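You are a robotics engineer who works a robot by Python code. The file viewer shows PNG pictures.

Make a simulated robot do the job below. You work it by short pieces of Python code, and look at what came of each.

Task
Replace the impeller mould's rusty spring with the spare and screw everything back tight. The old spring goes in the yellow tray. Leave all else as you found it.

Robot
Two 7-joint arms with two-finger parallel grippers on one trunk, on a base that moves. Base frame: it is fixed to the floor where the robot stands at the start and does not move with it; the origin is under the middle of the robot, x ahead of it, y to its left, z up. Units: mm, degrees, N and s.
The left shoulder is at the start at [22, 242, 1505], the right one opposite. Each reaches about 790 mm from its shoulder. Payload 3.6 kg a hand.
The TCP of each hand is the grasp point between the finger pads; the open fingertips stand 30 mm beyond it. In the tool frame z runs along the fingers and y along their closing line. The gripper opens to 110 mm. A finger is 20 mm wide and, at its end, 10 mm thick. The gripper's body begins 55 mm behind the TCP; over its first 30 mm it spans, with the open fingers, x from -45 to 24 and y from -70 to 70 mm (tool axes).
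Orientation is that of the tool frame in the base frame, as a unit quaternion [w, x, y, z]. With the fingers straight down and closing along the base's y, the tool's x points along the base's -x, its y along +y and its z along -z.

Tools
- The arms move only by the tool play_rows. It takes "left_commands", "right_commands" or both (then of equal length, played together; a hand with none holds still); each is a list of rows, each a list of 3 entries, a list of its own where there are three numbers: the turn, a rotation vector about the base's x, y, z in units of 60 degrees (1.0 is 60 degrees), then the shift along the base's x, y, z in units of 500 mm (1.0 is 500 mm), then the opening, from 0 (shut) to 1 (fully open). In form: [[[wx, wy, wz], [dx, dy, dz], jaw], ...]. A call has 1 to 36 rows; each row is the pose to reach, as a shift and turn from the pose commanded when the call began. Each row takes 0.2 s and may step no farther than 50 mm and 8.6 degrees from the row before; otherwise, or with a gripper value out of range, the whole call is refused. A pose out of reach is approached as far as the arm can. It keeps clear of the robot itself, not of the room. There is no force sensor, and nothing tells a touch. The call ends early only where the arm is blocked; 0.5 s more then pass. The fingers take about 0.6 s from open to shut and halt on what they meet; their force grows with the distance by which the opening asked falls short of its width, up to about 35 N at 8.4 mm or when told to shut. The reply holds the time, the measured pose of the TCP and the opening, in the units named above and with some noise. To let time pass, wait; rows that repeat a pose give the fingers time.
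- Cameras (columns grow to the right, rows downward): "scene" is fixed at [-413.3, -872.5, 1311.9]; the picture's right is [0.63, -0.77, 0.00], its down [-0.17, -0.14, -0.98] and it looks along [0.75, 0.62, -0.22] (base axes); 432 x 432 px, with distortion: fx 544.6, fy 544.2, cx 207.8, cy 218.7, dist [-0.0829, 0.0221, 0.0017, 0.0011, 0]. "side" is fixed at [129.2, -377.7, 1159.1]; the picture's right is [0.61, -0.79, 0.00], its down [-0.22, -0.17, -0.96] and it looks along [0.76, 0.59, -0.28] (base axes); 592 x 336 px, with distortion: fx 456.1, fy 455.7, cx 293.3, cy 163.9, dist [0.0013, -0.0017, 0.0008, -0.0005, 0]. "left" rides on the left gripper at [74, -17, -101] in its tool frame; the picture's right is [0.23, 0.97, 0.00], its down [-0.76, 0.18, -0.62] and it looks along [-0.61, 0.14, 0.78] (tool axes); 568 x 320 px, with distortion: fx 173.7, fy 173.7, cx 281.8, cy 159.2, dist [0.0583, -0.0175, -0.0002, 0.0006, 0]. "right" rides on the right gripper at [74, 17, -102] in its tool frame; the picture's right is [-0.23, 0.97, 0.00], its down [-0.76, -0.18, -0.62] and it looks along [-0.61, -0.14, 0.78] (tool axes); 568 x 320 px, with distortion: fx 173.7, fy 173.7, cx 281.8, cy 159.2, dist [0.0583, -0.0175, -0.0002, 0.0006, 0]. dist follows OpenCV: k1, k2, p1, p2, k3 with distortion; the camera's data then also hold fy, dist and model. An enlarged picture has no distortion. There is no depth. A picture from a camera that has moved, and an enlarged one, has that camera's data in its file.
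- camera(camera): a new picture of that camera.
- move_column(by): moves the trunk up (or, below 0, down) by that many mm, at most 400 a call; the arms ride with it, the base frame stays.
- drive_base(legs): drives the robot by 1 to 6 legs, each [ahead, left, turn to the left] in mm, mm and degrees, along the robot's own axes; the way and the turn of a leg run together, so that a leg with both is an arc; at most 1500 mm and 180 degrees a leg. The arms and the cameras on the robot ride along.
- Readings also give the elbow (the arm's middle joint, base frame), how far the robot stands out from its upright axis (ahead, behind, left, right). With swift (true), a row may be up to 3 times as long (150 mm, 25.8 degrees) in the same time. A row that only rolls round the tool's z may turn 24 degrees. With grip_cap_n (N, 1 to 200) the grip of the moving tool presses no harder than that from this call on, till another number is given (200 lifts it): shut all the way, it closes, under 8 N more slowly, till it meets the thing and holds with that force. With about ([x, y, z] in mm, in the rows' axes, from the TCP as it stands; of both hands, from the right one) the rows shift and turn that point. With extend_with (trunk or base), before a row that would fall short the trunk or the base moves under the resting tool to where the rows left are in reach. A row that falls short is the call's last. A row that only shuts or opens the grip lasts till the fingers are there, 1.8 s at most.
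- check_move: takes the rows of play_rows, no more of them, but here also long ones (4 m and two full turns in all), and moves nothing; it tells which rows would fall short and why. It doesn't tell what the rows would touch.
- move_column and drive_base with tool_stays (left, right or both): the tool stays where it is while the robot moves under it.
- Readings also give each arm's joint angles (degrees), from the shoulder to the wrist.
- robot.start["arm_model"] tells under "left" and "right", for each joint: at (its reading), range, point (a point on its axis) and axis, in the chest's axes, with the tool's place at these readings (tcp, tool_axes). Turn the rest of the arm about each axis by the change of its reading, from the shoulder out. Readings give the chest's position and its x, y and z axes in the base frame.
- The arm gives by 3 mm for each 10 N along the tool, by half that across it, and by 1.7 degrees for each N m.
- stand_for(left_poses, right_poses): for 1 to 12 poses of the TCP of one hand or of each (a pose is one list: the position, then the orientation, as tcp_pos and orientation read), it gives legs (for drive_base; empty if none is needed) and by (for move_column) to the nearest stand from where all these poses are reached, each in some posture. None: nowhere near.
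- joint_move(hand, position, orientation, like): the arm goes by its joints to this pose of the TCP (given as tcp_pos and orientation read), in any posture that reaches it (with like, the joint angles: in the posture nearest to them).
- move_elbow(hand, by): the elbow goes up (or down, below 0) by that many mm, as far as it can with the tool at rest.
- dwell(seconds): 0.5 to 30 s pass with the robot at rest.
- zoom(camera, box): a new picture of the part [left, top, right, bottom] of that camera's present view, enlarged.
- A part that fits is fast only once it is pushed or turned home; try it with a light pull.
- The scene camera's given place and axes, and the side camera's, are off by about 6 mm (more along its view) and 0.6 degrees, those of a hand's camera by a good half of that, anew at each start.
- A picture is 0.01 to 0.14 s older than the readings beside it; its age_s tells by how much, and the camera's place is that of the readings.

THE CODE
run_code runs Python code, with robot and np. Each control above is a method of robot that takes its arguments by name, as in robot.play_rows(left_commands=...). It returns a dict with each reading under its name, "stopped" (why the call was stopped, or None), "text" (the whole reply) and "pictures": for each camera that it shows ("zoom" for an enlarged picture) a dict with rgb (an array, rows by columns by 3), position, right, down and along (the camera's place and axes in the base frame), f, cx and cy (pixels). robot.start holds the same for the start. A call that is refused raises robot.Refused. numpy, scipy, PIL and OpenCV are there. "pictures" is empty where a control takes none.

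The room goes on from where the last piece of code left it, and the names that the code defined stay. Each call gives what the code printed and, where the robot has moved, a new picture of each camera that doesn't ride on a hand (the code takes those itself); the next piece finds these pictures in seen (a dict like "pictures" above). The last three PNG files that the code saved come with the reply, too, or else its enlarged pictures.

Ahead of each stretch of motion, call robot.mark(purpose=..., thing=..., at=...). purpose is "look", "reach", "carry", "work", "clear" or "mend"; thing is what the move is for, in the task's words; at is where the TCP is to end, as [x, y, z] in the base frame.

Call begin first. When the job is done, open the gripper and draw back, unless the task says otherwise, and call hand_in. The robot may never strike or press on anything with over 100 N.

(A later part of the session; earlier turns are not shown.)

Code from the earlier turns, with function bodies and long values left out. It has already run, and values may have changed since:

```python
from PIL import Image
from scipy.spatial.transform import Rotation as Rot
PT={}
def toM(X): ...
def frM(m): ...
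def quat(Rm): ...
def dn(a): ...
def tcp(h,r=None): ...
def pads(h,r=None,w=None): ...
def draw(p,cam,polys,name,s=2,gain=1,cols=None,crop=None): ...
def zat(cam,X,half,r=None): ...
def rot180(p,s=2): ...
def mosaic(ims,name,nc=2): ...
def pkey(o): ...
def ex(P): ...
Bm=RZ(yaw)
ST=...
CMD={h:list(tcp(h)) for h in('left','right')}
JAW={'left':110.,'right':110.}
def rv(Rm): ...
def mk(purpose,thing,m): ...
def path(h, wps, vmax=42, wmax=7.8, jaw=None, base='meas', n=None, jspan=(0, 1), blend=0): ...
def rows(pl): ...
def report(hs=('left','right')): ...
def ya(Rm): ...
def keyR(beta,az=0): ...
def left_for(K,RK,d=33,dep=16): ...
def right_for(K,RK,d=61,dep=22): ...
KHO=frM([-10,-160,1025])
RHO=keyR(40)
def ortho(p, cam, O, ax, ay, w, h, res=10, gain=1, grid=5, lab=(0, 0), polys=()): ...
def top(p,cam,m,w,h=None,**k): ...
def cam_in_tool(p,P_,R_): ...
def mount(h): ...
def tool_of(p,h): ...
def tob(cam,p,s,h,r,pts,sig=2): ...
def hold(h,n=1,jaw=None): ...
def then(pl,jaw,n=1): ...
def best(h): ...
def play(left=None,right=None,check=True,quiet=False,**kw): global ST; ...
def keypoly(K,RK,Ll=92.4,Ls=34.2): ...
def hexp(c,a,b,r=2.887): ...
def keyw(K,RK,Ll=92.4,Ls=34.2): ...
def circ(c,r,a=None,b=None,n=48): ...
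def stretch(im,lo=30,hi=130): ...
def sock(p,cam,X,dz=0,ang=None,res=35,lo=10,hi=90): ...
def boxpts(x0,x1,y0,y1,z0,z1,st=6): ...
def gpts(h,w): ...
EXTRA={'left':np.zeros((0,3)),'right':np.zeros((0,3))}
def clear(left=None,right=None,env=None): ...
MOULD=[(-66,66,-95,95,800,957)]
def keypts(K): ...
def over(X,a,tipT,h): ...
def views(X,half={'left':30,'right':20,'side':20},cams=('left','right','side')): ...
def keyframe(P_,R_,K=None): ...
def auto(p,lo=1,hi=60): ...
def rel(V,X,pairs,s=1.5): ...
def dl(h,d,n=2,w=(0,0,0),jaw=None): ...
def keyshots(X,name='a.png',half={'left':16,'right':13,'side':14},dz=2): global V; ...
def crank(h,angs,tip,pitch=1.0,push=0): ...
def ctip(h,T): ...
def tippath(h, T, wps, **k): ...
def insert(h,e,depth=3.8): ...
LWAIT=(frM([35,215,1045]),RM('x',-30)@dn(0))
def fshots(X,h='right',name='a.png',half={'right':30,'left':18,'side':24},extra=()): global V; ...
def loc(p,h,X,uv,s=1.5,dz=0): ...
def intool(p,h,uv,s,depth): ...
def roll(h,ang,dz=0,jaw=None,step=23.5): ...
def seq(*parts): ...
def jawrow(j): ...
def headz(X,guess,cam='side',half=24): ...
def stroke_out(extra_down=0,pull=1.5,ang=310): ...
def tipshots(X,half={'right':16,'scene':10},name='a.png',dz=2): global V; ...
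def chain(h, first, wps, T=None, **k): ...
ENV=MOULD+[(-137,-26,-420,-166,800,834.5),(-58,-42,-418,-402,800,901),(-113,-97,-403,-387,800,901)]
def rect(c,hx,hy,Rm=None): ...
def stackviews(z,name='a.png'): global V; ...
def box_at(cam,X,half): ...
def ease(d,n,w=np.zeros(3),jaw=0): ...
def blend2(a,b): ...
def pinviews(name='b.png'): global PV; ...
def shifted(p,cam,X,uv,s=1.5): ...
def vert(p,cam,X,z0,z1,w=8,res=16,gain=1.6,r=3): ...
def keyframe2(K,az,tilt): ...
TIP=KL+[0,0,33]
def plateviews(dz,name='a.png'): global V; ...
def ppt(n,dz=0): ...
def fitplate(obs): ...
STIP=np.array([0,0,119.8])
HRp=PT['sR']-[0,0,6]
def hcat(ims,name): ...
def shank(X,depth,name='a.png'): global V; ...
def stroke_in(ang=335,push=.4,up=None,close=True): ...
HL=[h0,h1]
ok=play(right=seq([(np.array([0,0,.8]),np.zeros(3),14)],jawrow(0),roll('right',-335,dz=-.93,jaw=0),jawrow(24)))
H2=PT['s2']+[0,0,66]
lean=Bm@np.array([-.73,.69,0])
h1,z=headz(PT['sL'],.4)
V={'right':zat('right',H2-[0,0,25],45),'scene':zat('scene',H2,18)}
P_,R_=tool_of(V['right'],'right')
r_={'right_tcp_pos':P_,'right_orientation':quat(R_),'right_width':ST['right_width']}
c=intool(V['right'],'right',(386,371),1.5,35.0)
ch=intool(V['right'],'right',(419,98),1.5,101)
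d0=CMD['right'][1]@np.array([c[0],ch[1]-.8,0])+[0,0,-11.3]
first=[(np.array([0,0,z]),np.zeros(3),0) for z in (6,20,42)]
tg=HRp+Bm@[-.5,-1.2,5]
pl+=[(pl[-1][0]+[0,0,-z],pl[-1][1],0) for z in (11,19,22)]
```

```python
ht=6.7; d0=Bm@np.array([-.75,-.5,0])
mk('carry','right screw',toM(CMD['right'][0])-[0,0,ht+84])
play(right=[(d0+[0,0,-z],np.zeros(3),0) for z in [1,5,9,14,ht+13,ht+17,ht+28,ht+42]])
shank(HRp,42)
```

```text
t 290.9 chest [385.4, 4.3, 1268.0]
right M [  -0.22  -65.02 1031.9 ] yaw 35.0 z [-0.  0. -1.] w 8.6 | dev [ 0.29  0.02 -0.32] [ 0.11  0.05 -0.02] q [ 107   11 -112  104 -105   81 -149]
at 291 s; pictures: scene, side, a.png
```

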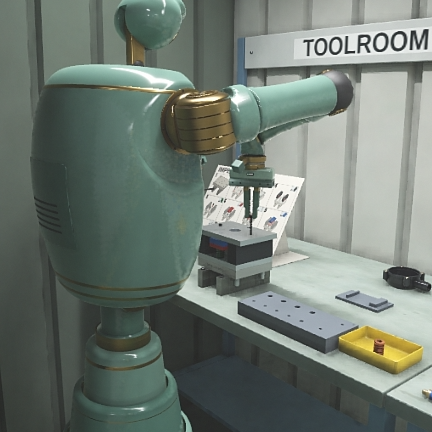

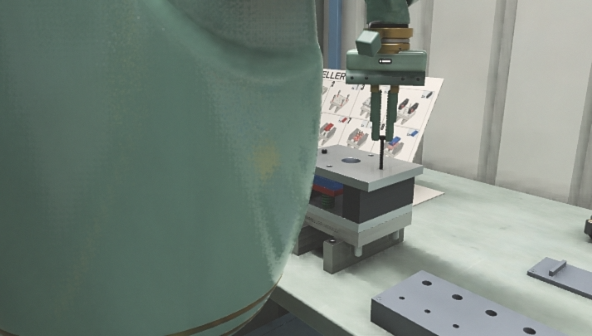

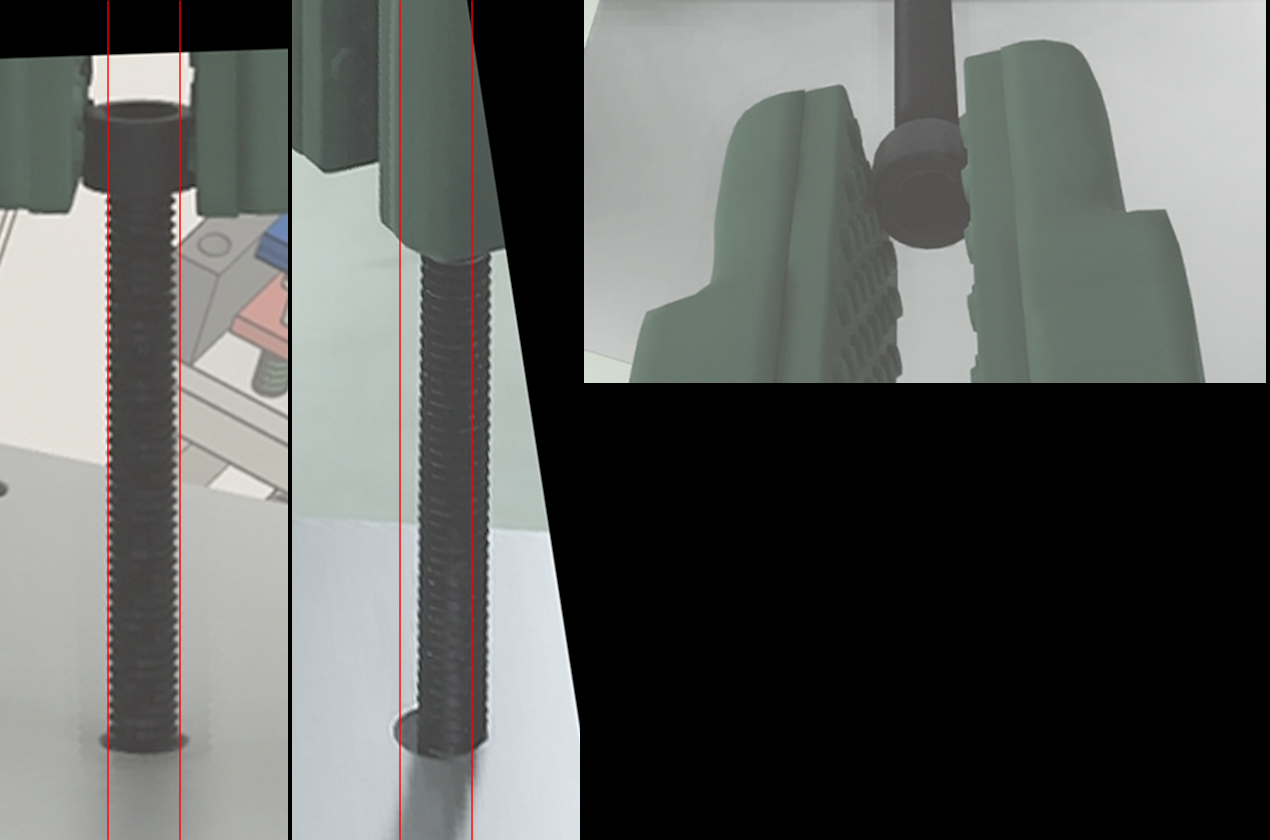

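```python
d0=Bm@np.array([1.0,1.0,0])
play(right=[(d0+[0,0,-z],np.zeros(3),0) for z in [5,15,22,26,33,37,40,42.3]])
h0,_=headz(PT['sR'],5); print('head',h0)
fshots(PT['sR']+[0,0,h0],half={'right':30,'side':24})
```

```text
t 292.7 chest [385.5, 4.0, 1268.0]
right M [  0.55 -63.33 989.9 ] yaw 35.2 z [-0.  0. -1.] w 8.7 | dev [ 0.06  0.71 -0.02] [0.16 0.2  0.23] q [ 103   10 -114  102 -109   78 -147]
head 4.899999999999871
tcp by picture - X [-0.32 -0.2  23.63] yaw 35.17
at 293 s; pictures: scene, side, a.png
```

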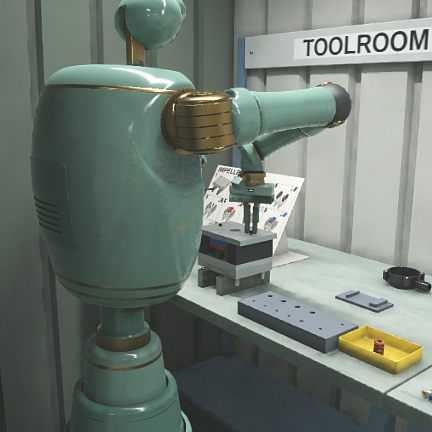

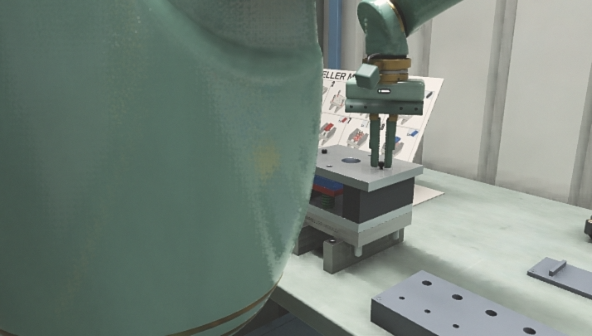

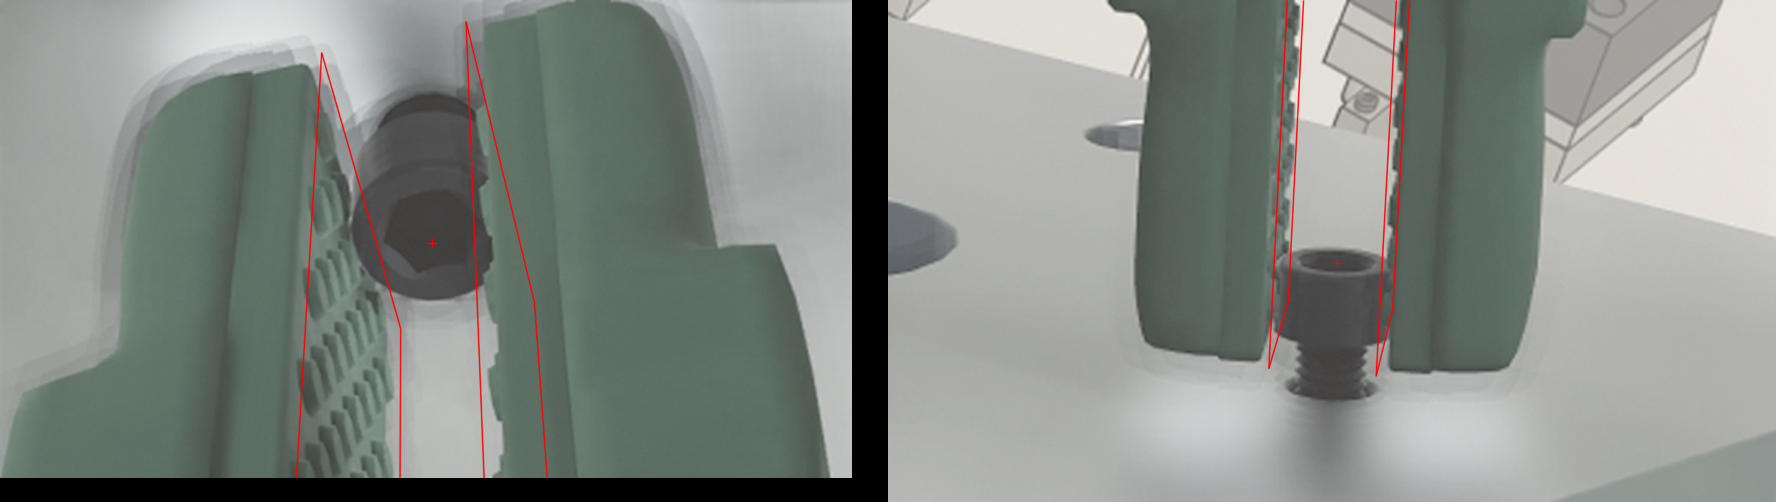

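```python
mk('work','right screw',toM(CMD['right'][0])); HZ=[h0]
for k in range(4):
    pl=stroke_in(push=.3,up=2.4,close=False) if k==0 else stroke_in()
    ok=play(right=pl,quiet=True)
    h1,z=headz(PT['sR'],HZ[-1]-1); HZ.append(h1); print(ok,ST['time'],'head',round(h1,2),Bm.T@(tcp('right')[0]-CMD['right'][0]))
    if not ok or not .6<HZ[-2]-HZ[-1]<1.3: break
fshots(PT['sR']+[0,0,HZ[-1]],half={'right':30,'side':24})
```

```text
True 299.3 head 4.0 [1.19 1.66 0.91]
True 307.0 head 3.1 [ 0.22 -0.07 -0.06]
True 314.2 head 2.15 [-0.57  1.3   1.37]
True 321.7 head 1.25 [-0.63  1.08 -0.3 ]
tcp by picture - X [-0.18 -0.21 25.54] yaw 35.11
at 322 s; pictures: scene, side, a.png
```

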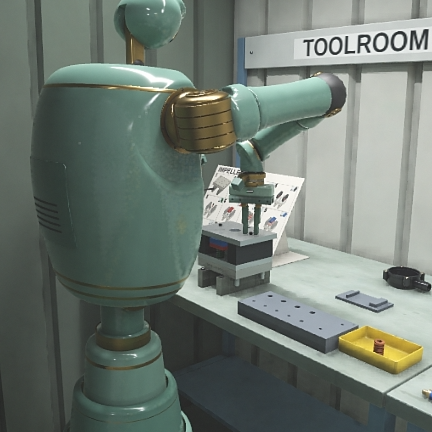

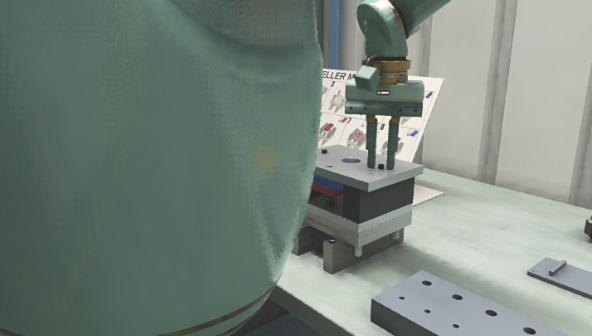

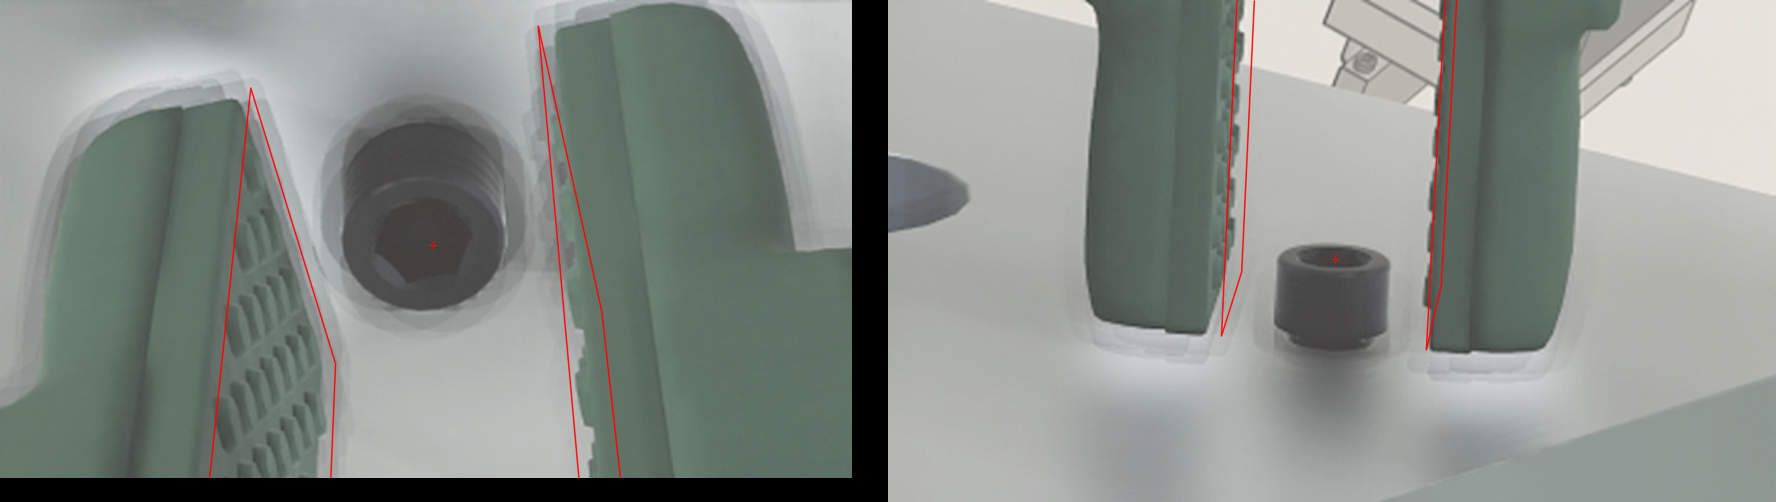

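```python
print({h:(toM(CMD[h][0]).round(1)) for h in CMD}, JAW)
```

```text
{'left': array([  35.,  215., 1045.]), 'right': array([  0.5, -64. , 988.3])} {'left': np.float64(0.0), 'right': 17}
at 322 s; pictures: none, as the robot has not moved
```

```python
print(ST['left_joints'] if 'left_joints' in ST else list(ST.keys()))
print(ya(CMD['right'][1]), LWAIT)
```

```text
['stopped', 'text', 'time', 'left_tcp_pos', 'left_orientation', 'left_width', 'left_joint angles', 'left_elbow', 'right_tcp_pos', 'right_orientation', 'right_width', 'right_joint angles', 'right_elbow', "right joints allow a turn about the tool's z of", 'trunk travel left (down, up)', 'robot x, y, heading', 'stands out', 'chest position', 'chest axes', 'pictures']
34.99999999999998 (array([ 827.14,  193.9 , 1045.  ]), array([[-0.98,  0.18, -0.1 ],
       [ 0.2 ,  0.85, -0.49],
       [ 0.  , -0.5 , -0.87]]))
at 322 s; pictures: none, as the robot has not moved
```

```python
EXTRA['right']=np.zeros((0,3))
mk('work','right screw',toM(CMD['right'][0]))
ok=play(right=seq([(np.array([0,0,.6]),np.zeros(3),14)],jawrow(0),roll('right',-335,dz=-.93,jaw=0),jawrow(24)))
print(ok, ST['right_joint angles'], ST["right joints allow a turn about the tool's z of"])
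h_,z_=headz(PT['sR'],.3); print('head',h_)
Image.fromarray(z_['rgb']).save('a.png')
```

```text
t 325.9 chest [385.2, 5.7, 1271.7]
right M [ -0.23 -63.49 987.  ] yaw 59.9 z [ 0. -0. -1.] w 23.7 | dev [-0.72  0.55 -0.97] [-0.09 -0.07 -0.15] q [  74   14  -84  101 -148  116  167]
True [74.1, 13.7, -83.9, 101.4, -148.5, 116.5, 166.9] [10.0, -360.0]
head 0.2999999999998728
at 326 s; pictures: scene, side, a.png
```

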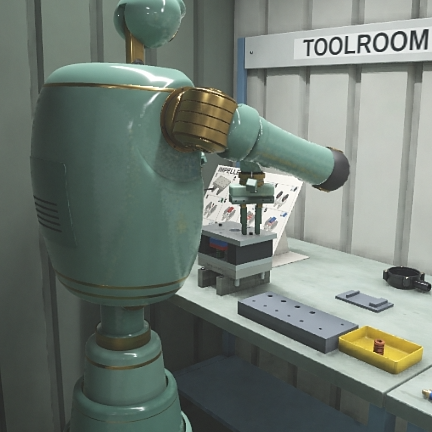

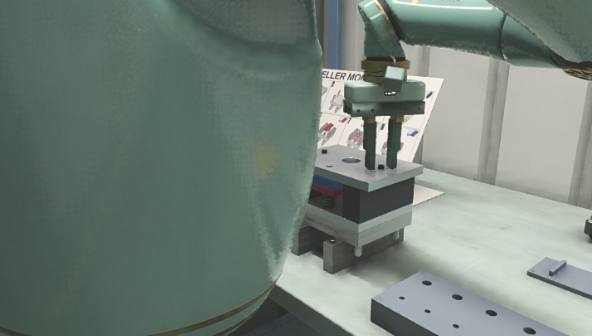

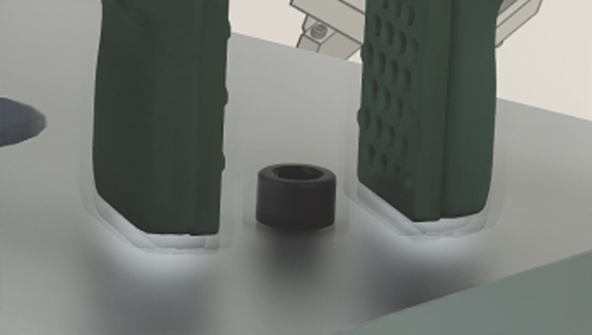

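```python
XR=PT['sR']+[0,0,.3]
zr=zat('right',XR,22); Image.fromarray(auto(zr)['rgb']).save('b.png')
hcat([sock(zr,'right',XR,lo=5,hi=70)],'a.png')
pr,Rr=right_for(KHO,RHO); RW=(pr-Rr[:,2]*60,Rr)
print(toM(RW[0]),ya(Rr))
plr=path('right',[(CMD['right'][0]+[0,0,25],CMD['right'][1]),RW],base='cmd',jaw=22,blend=.5)
print(len(plr)); clear(None,plr,MOULD)
```

```text
[  51.   -222.82 1077.71] -180.0
18
hands [197, 211, 227, 242, 256, 267, 278, 290, 303, 310, 317, 326, 334, 343, 353, 363, 372, 377]
room [19, 29, 31, 34, 38, 44, 49, 56, 64, 73, 82, 92, 101, 108, 108, 108, 108, 108]
at 326 s; pictures: b.png, a.png
```

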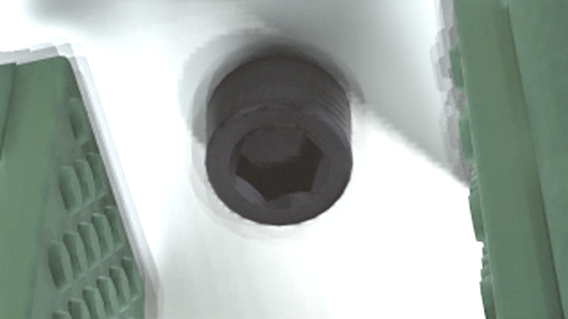

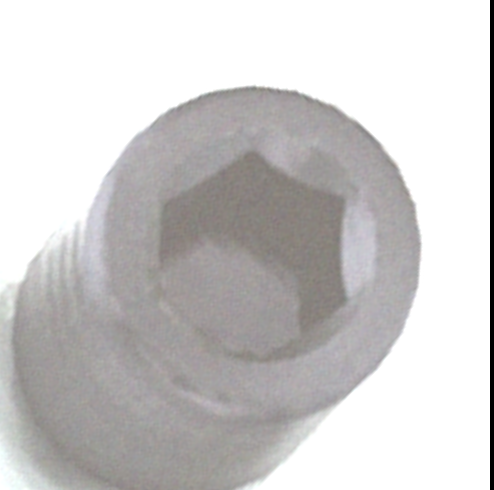

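```python
XL=PT['sL']+[0,0,.35]
zl=zat('left',XL,22); zr2=zat('right',XL,22)
hcat([auto(zl)['rgb'],auto(zr2)['rgb']],'b.png')
hcat([sock(zl,'left',XL,lo=5,hi=90),sock(zr2,'right',XL,lo=5,hi=90)],'a.png')
print(ST['left_joint angles'],ya(CMD['left'][1]))
```

```text
[78.2, 69.7, -81.1, 108.0, 130.5, -80.5, 55.3] 4.111283215618483e-14
at 326 s; pictures: b.png, a.png
```

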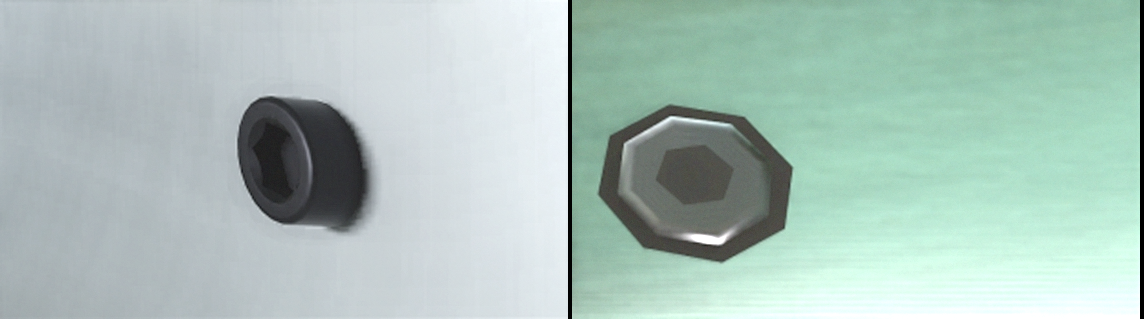

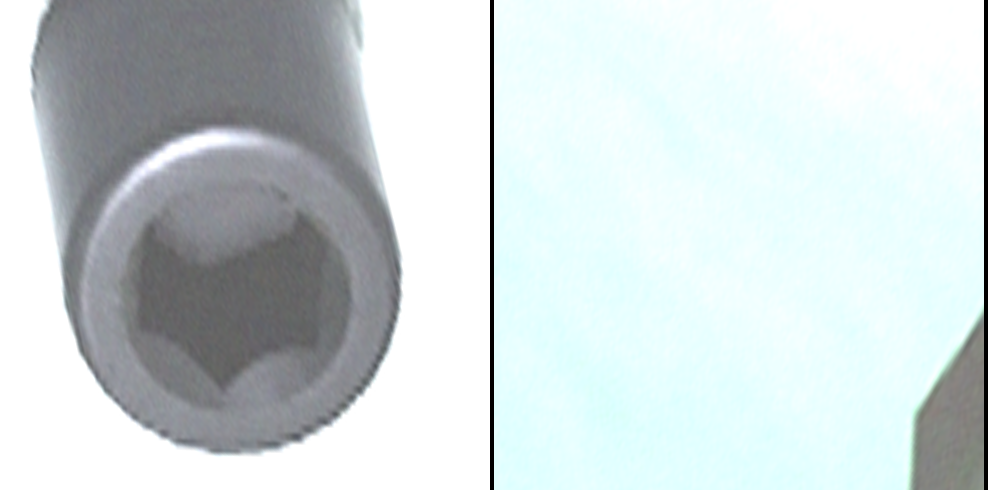

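```python
Xh=PT['sL']+Bm@np.array([-1,0,6.])
pll=tippath('left',TIP,[(Xh+[0,0,22],dn(25)),(Xh,dn(25))],blend=.3,vmax=30)
print(len(pll),len(plr))
pll2=hold('left',max(0,len(plr)-len(pll)+1))+pll
clear(pll2,plr,MOULD)
# reach check for the crank afterwards
sv=CMD['left']; 
allp=chain('left',pll,[(Xh-[0,0,8],dn(25))],T=TIP)
CMD['left']=[sv[0]+allp[-1][0],dn(25)]
cr=crank('left',list(-np.arange(1,12)*20.),TIP); CMD['left']=sv
d0,w0,_=allp[-1]; R0=Rot.from_rotvec(np.radians(w0)).as_matrix()
tot=allp+[(d0+d,rv(Rot.from_rotvec(np.radians(w)).as_matrix()@R0),j) for d,w,j in cr]
print(robot.check_move(left_commands=rows(tot))['text'])
```

```text
7 18
hands [197, 211, 227, 242, 256, 267, 278, 290, 303, 310, 317, 326, 320, 292, 265, 239, 214, 195, 195]
room [19, 29, 31, 34, 38, 44, 49, 56, 64, 73, 82, 92, 95, 73, 53, 39, 35, 24, 11]
left hand would fall short: row 15, 20 (row 15: the arm would meet the other arm; short by 2.0 mm and 3.0 degrees; another posture of the arm reaches the last pose; with extend_with the robot looks for a place from which the rows are in reach)
at 326 s; pictures: scene, side
```

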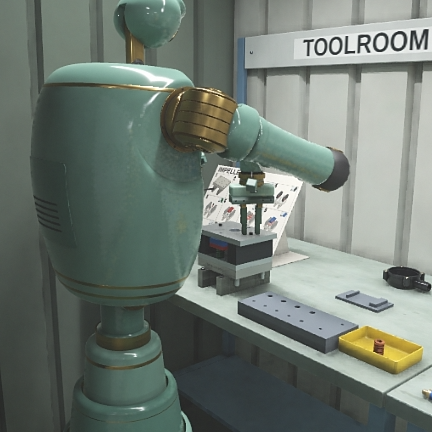

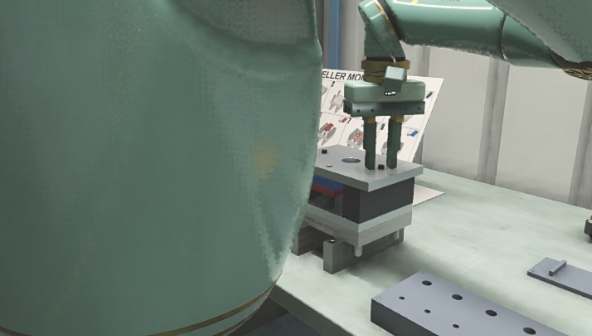

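```python
mk('reach','left screw, with the hex key',toM(Xh-dn(25)@TIP))
ok=play(left=pll2,right=plr)
if ok:
    keyshots(PT['sL'],half={'left':16,'right':11,'side':14})
```

```text
t 330.2 chest [385.2, 5.5, 1271.7]
left M [  28.92   75.71 1014.8 ] yaw 24.8 z [-0.  0. -1.] w 3.8 | dev [ 0.35 -1.24  0.49] [ 0.22  0.07 -0.23] q [ 92  36 -99 111 114 -97 130]
right M [  50.85 -220.97 1079.1 ] yaw 179.8 z [ 0.    0.77 -0.64] w 22.9 | dev [-0.15  1.84  1.39] [-0.03  0.13 -0.18] q [ 66  58 -66 108 -85  70  16]
tip by pose [-1.61 -0.14  7.11] yaw 24.82
at 330 s; pictures: scene, side, a.png
```

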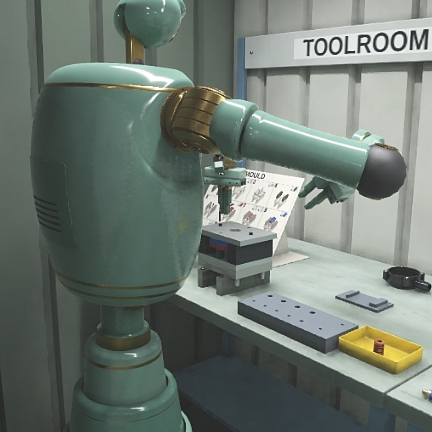

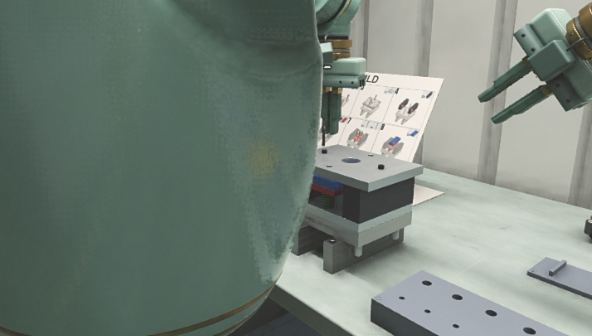

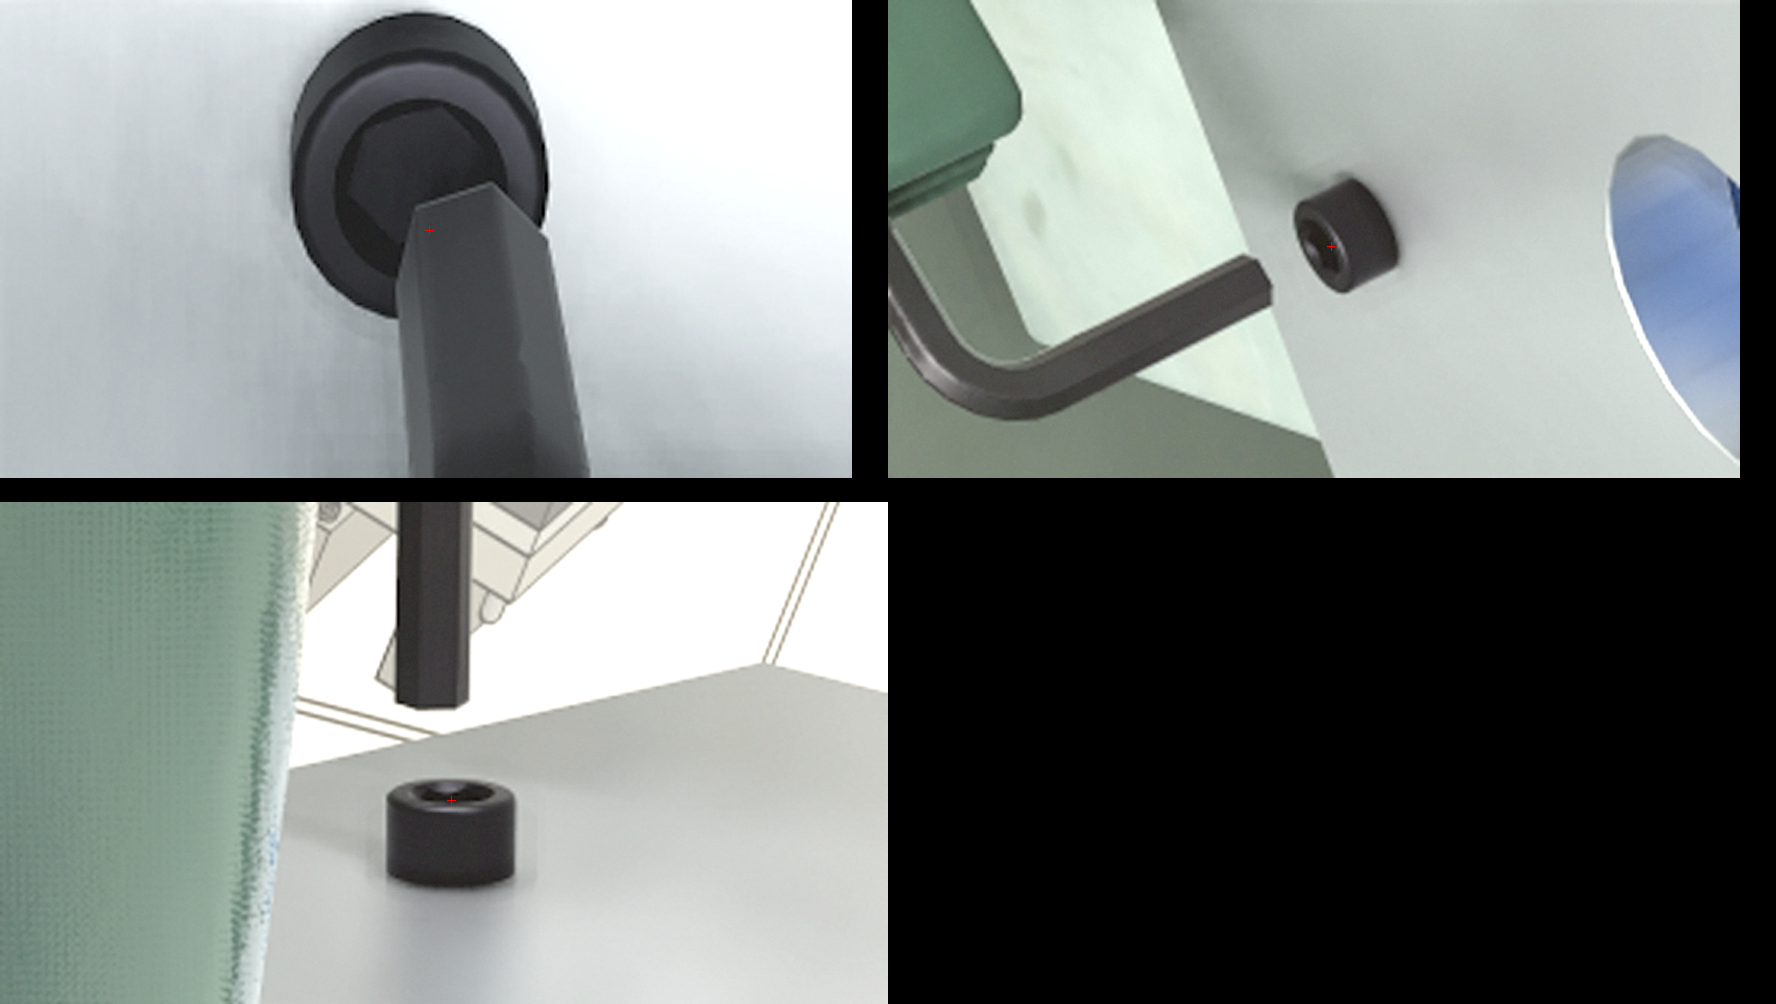

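```python
XL=PT['sL']+[0,0,.35]
T_,res=rel(V,XL,{'left':((419,190),(472.5,263)),'right':((435,247),(368.5,278)),'side':((451,291),(432,200))})
e=Bm.T@(T_-XL); print(e,res)
for prs in (('left','side'),('left','right')):
    d={'left':((419,190),(472.5,263)),'right':((435,247),(368.5,278)),'side':((451,291),(432,200))}
    t,r=rel(V,XL,{k:d[k] for k in prs}); print(prs,Bm.T@(t-XL),r)
print(intool(V['left'],'left',(472.5,263),1.5,46.2),TIP)
hcat([sock(V['left'],'left',XL,dz=-.5,ang=25,lo=5,hi=70),sock(V['left'],'left',T_,ang=25,lo=5,hi=120)],'a.png')
```

```text
[-0.48  1.8   6.99] [0.08, 0.24, 0.23]
('left', 'side') [-0.46  1.79  6.78] [0.08, 0.08]
('left', 'right') [-0.5   1.8   7.21] [0.1, 0.1]
[31.63  0.01 46.2 ] [32.1 -0.6 46.2]
at 330 s; pictures: a.png
```

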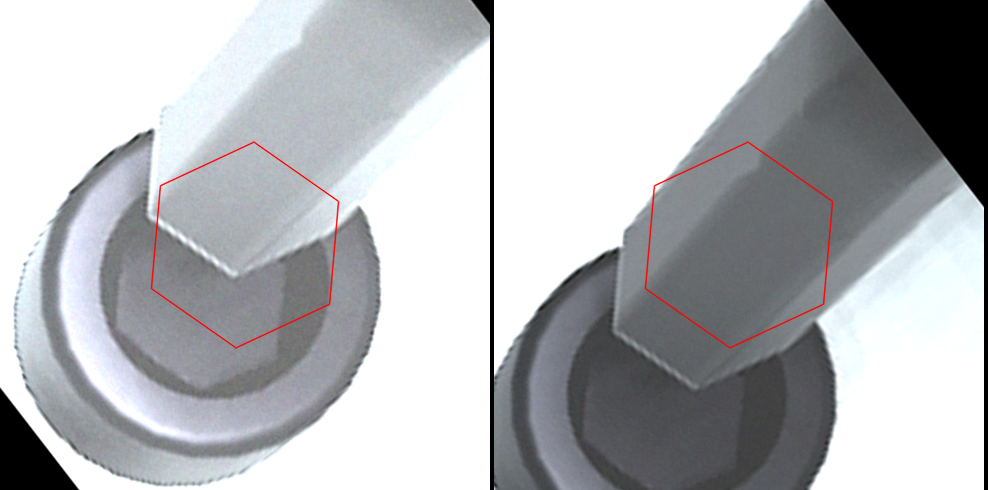

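```python
TIP=np.array([31.8,-.2,46.2])
mk('work','left screw, with the hex key',toM(CMD['left'][0])+[.48,-1.8,-10.8])
ok=play(left=insert('left',e,depth=-1.3))
keyshots(PT['sL'],half={'left':16,'right':11,'side':14})
```

```text
t 331.2 chest [385.1, 5.3, 1271.7]
left M [  28.94   75.61 1007.4 ] yaw 24.8 z [-0.  0. -1.] w 3.8 | dev [-0.1   0.47 -1.22] [ 0.07  0.14 -0.23] q [ 91  36 -99 110 113 -96 129]
tip by pose [-0.1  -1.62 -1.45] yaw 24.95
at 331 s; pictures: scene, side, a.png
```

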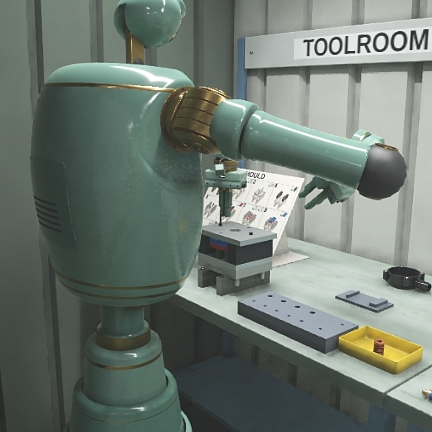

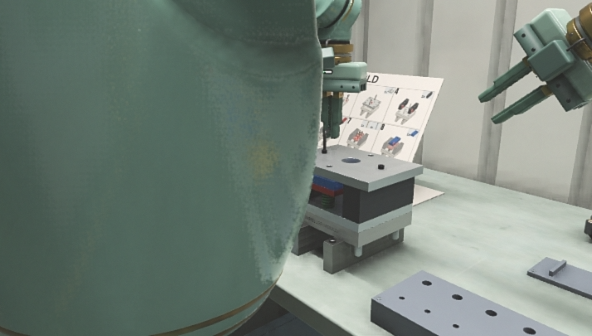

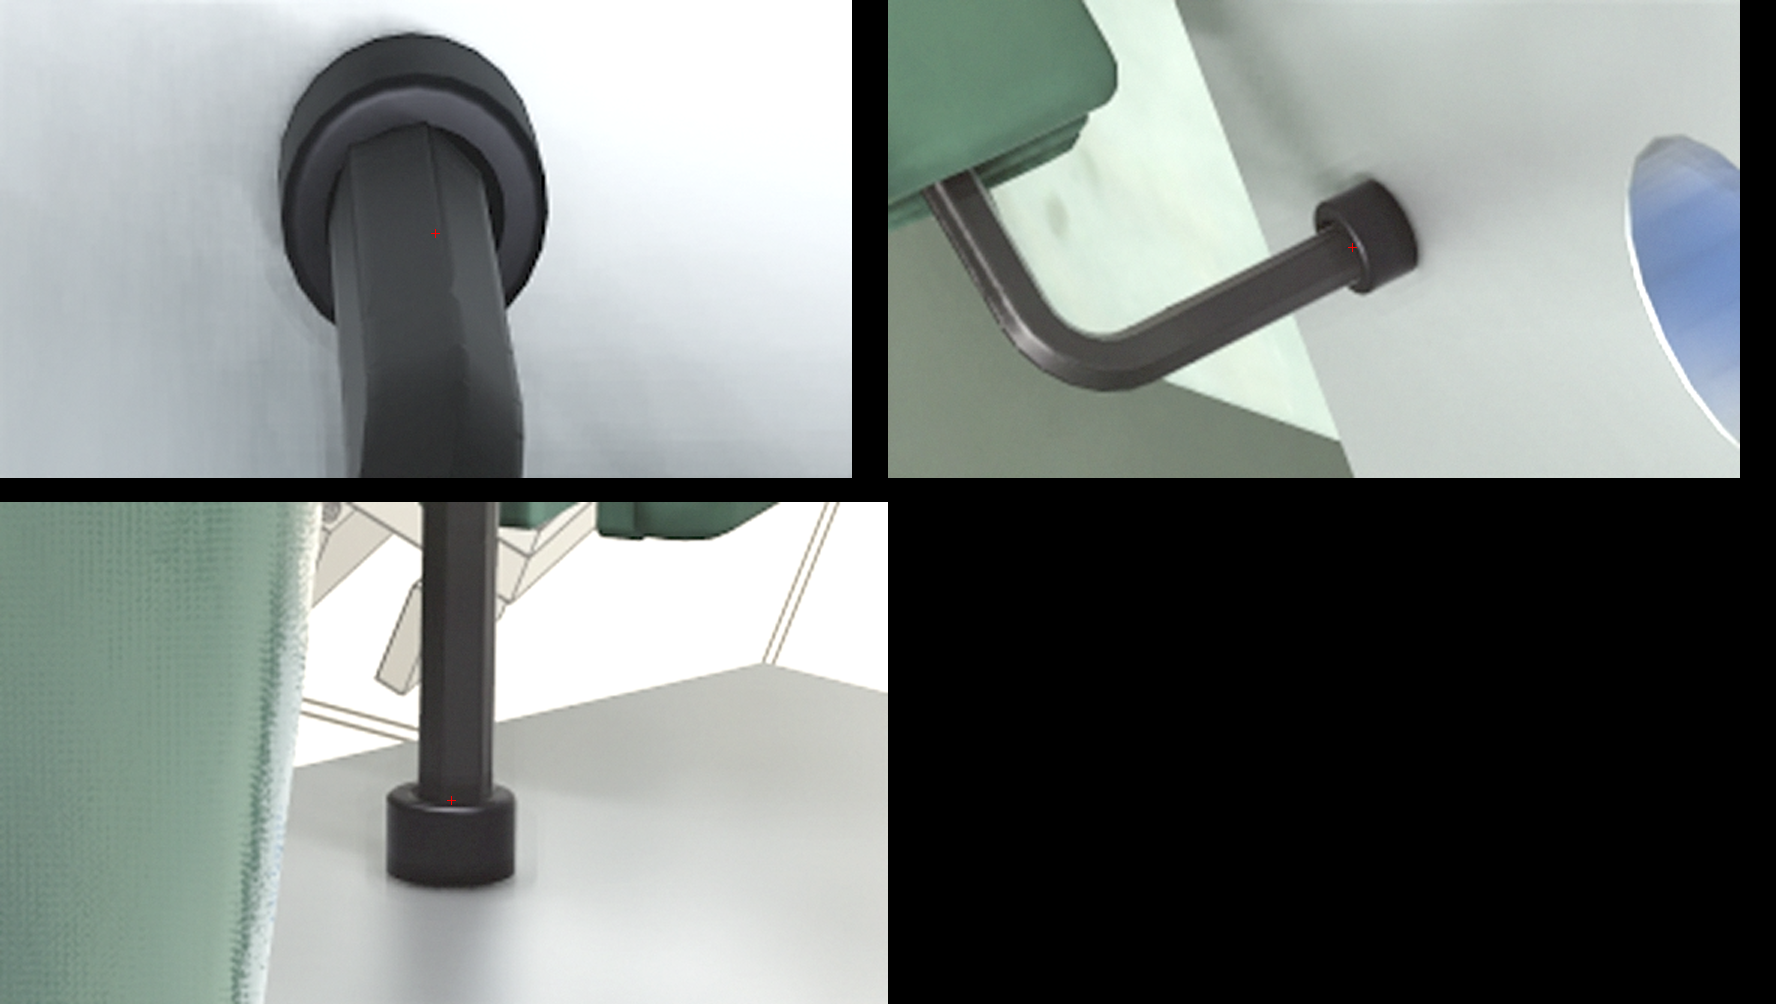

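```python
V0=V
ok=play(left=dl('left',[-.1,.3,-3.5],2))
keyshots(PT['sL'],half={'left':16,'right':11,'side':14})
Image.fromarray(blend2(V0['side'],V['side'])).save('b.png')
print(Bm.T@(ctip('left',TIP)-PT['sL']))
```

```text
t 331.9 chest [385.2, 5.2, 1271.7]
left M [  29.53   75.23 1004.8 ] yaw 24.8 z [-0.  0. -1.] w 3.8 | dev [ 0.59 -0.22 -0.32] [ 0.07  0.14 -0.23] q [ 91  36 -99 110 112 -96 129]
tip by pose [-0.42 -0.6  -3.8 ] yaw 24.89
[-0.52 -1.02 -3.19]
at 332 s; pictures: scene, side, a.png, b.png
```

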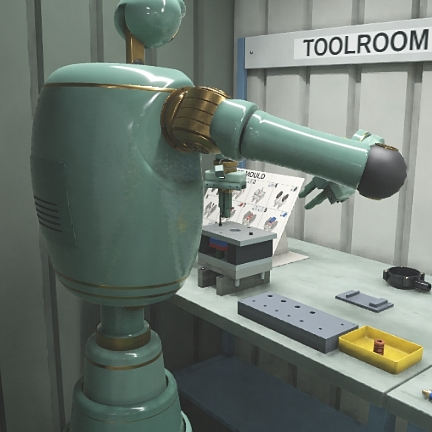

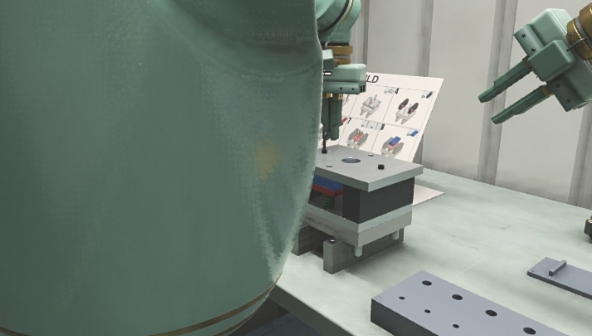

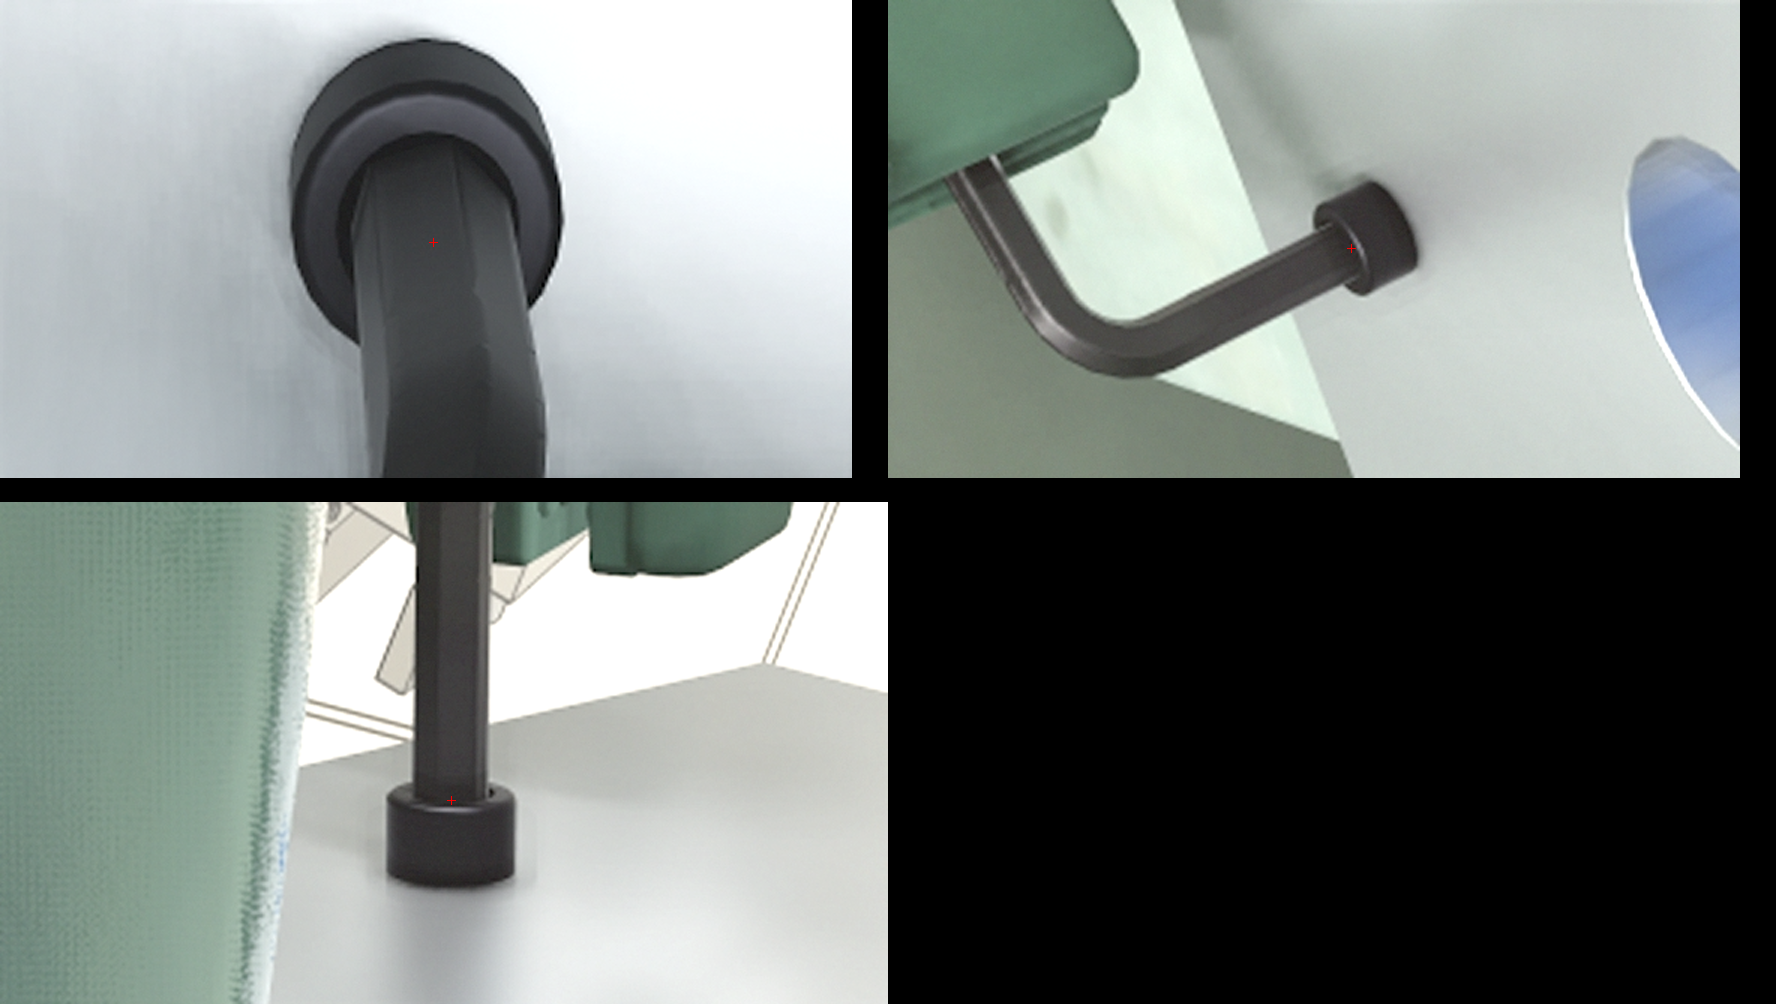

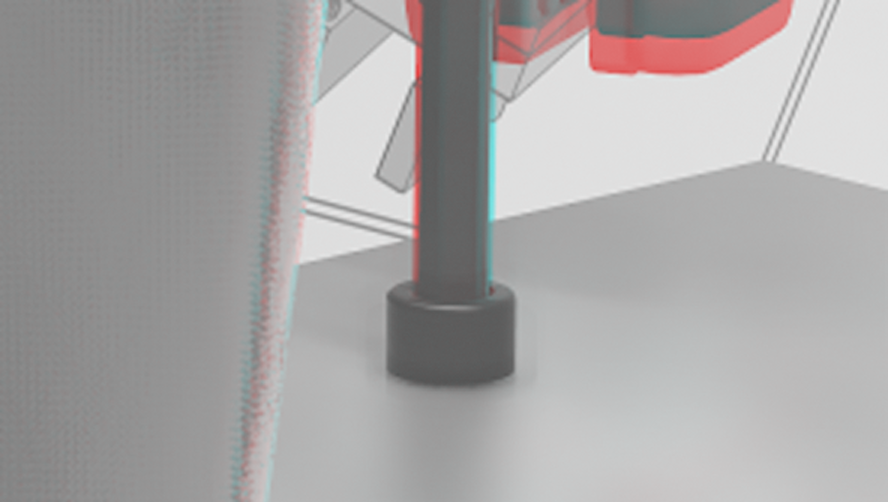

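```python
REFP={'side':zat('side',frM([0,0,900]),75),'scene':zat('scene',frM([0,0,900]),50)}
def give(X,n=4):
    Ps=[];As=[]
    for i in range(n):
        p=robot.camera(camera='left')['pictures']['left']; P_,R_=tool_of(p,'left'); Ps.append(P_); As.append(rv(R_@CMD['left'][1].T))
    dv=CMD['left'][1].T@(np.mean(Ps,0)-CMD['left'][0])
    print('cmd yaw %.1f'%ya(CMD['left'][1]),'rot dev',np.mean(As,0).round(2),'tcp dev (tool)',dv.round(2),'w',ST['left_width'],'head %.2f'%headz(X,0)[0])
def keyview():
    return robot.zoom(camera='left',box=[230,95,372,175])['pictures']['zoom']
give(PT['sL']); KV0=keyview()
ok=play(left=crank('left',list(-np.arange(1,11)*8.),TIP,push=.2))
give(PT['sL']); KV=keyview()
keyshots(PT['sL'],half={'left':16,'right':11,'side':14})
Image.fromarray(blend2(KV0,KV)).save('b.png')
```

```text
cmd yaw 25.0 rot dev [ 0.02  0.15 -0.11] tcp dev (tool) [-0.38  0.23  0.68] w 3.8 head 0.55
t 334.3 chest [383.8, 6.1, 1269.7]
left M [  18.64   36.38 1004.7 ] yaw -54.8 z [ 0.    0.01 -1.  ] w 3.8 | dev [0.04 0.49 0.01] [ 0.47 -0.06  0.21] q [  84   30  -91  110  112 -106   59]
cmd yaw -55.0 rot dev [ 0.44 -0.14  0.1 ] tcp dev (tool) [1.35 0.52 0.05] w 3.8 head 0.45
tip by pose [-0.87  0.72 -3.47] yaw -54.90
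at 334 s; pictures: scene, side, a.png, b.png
```

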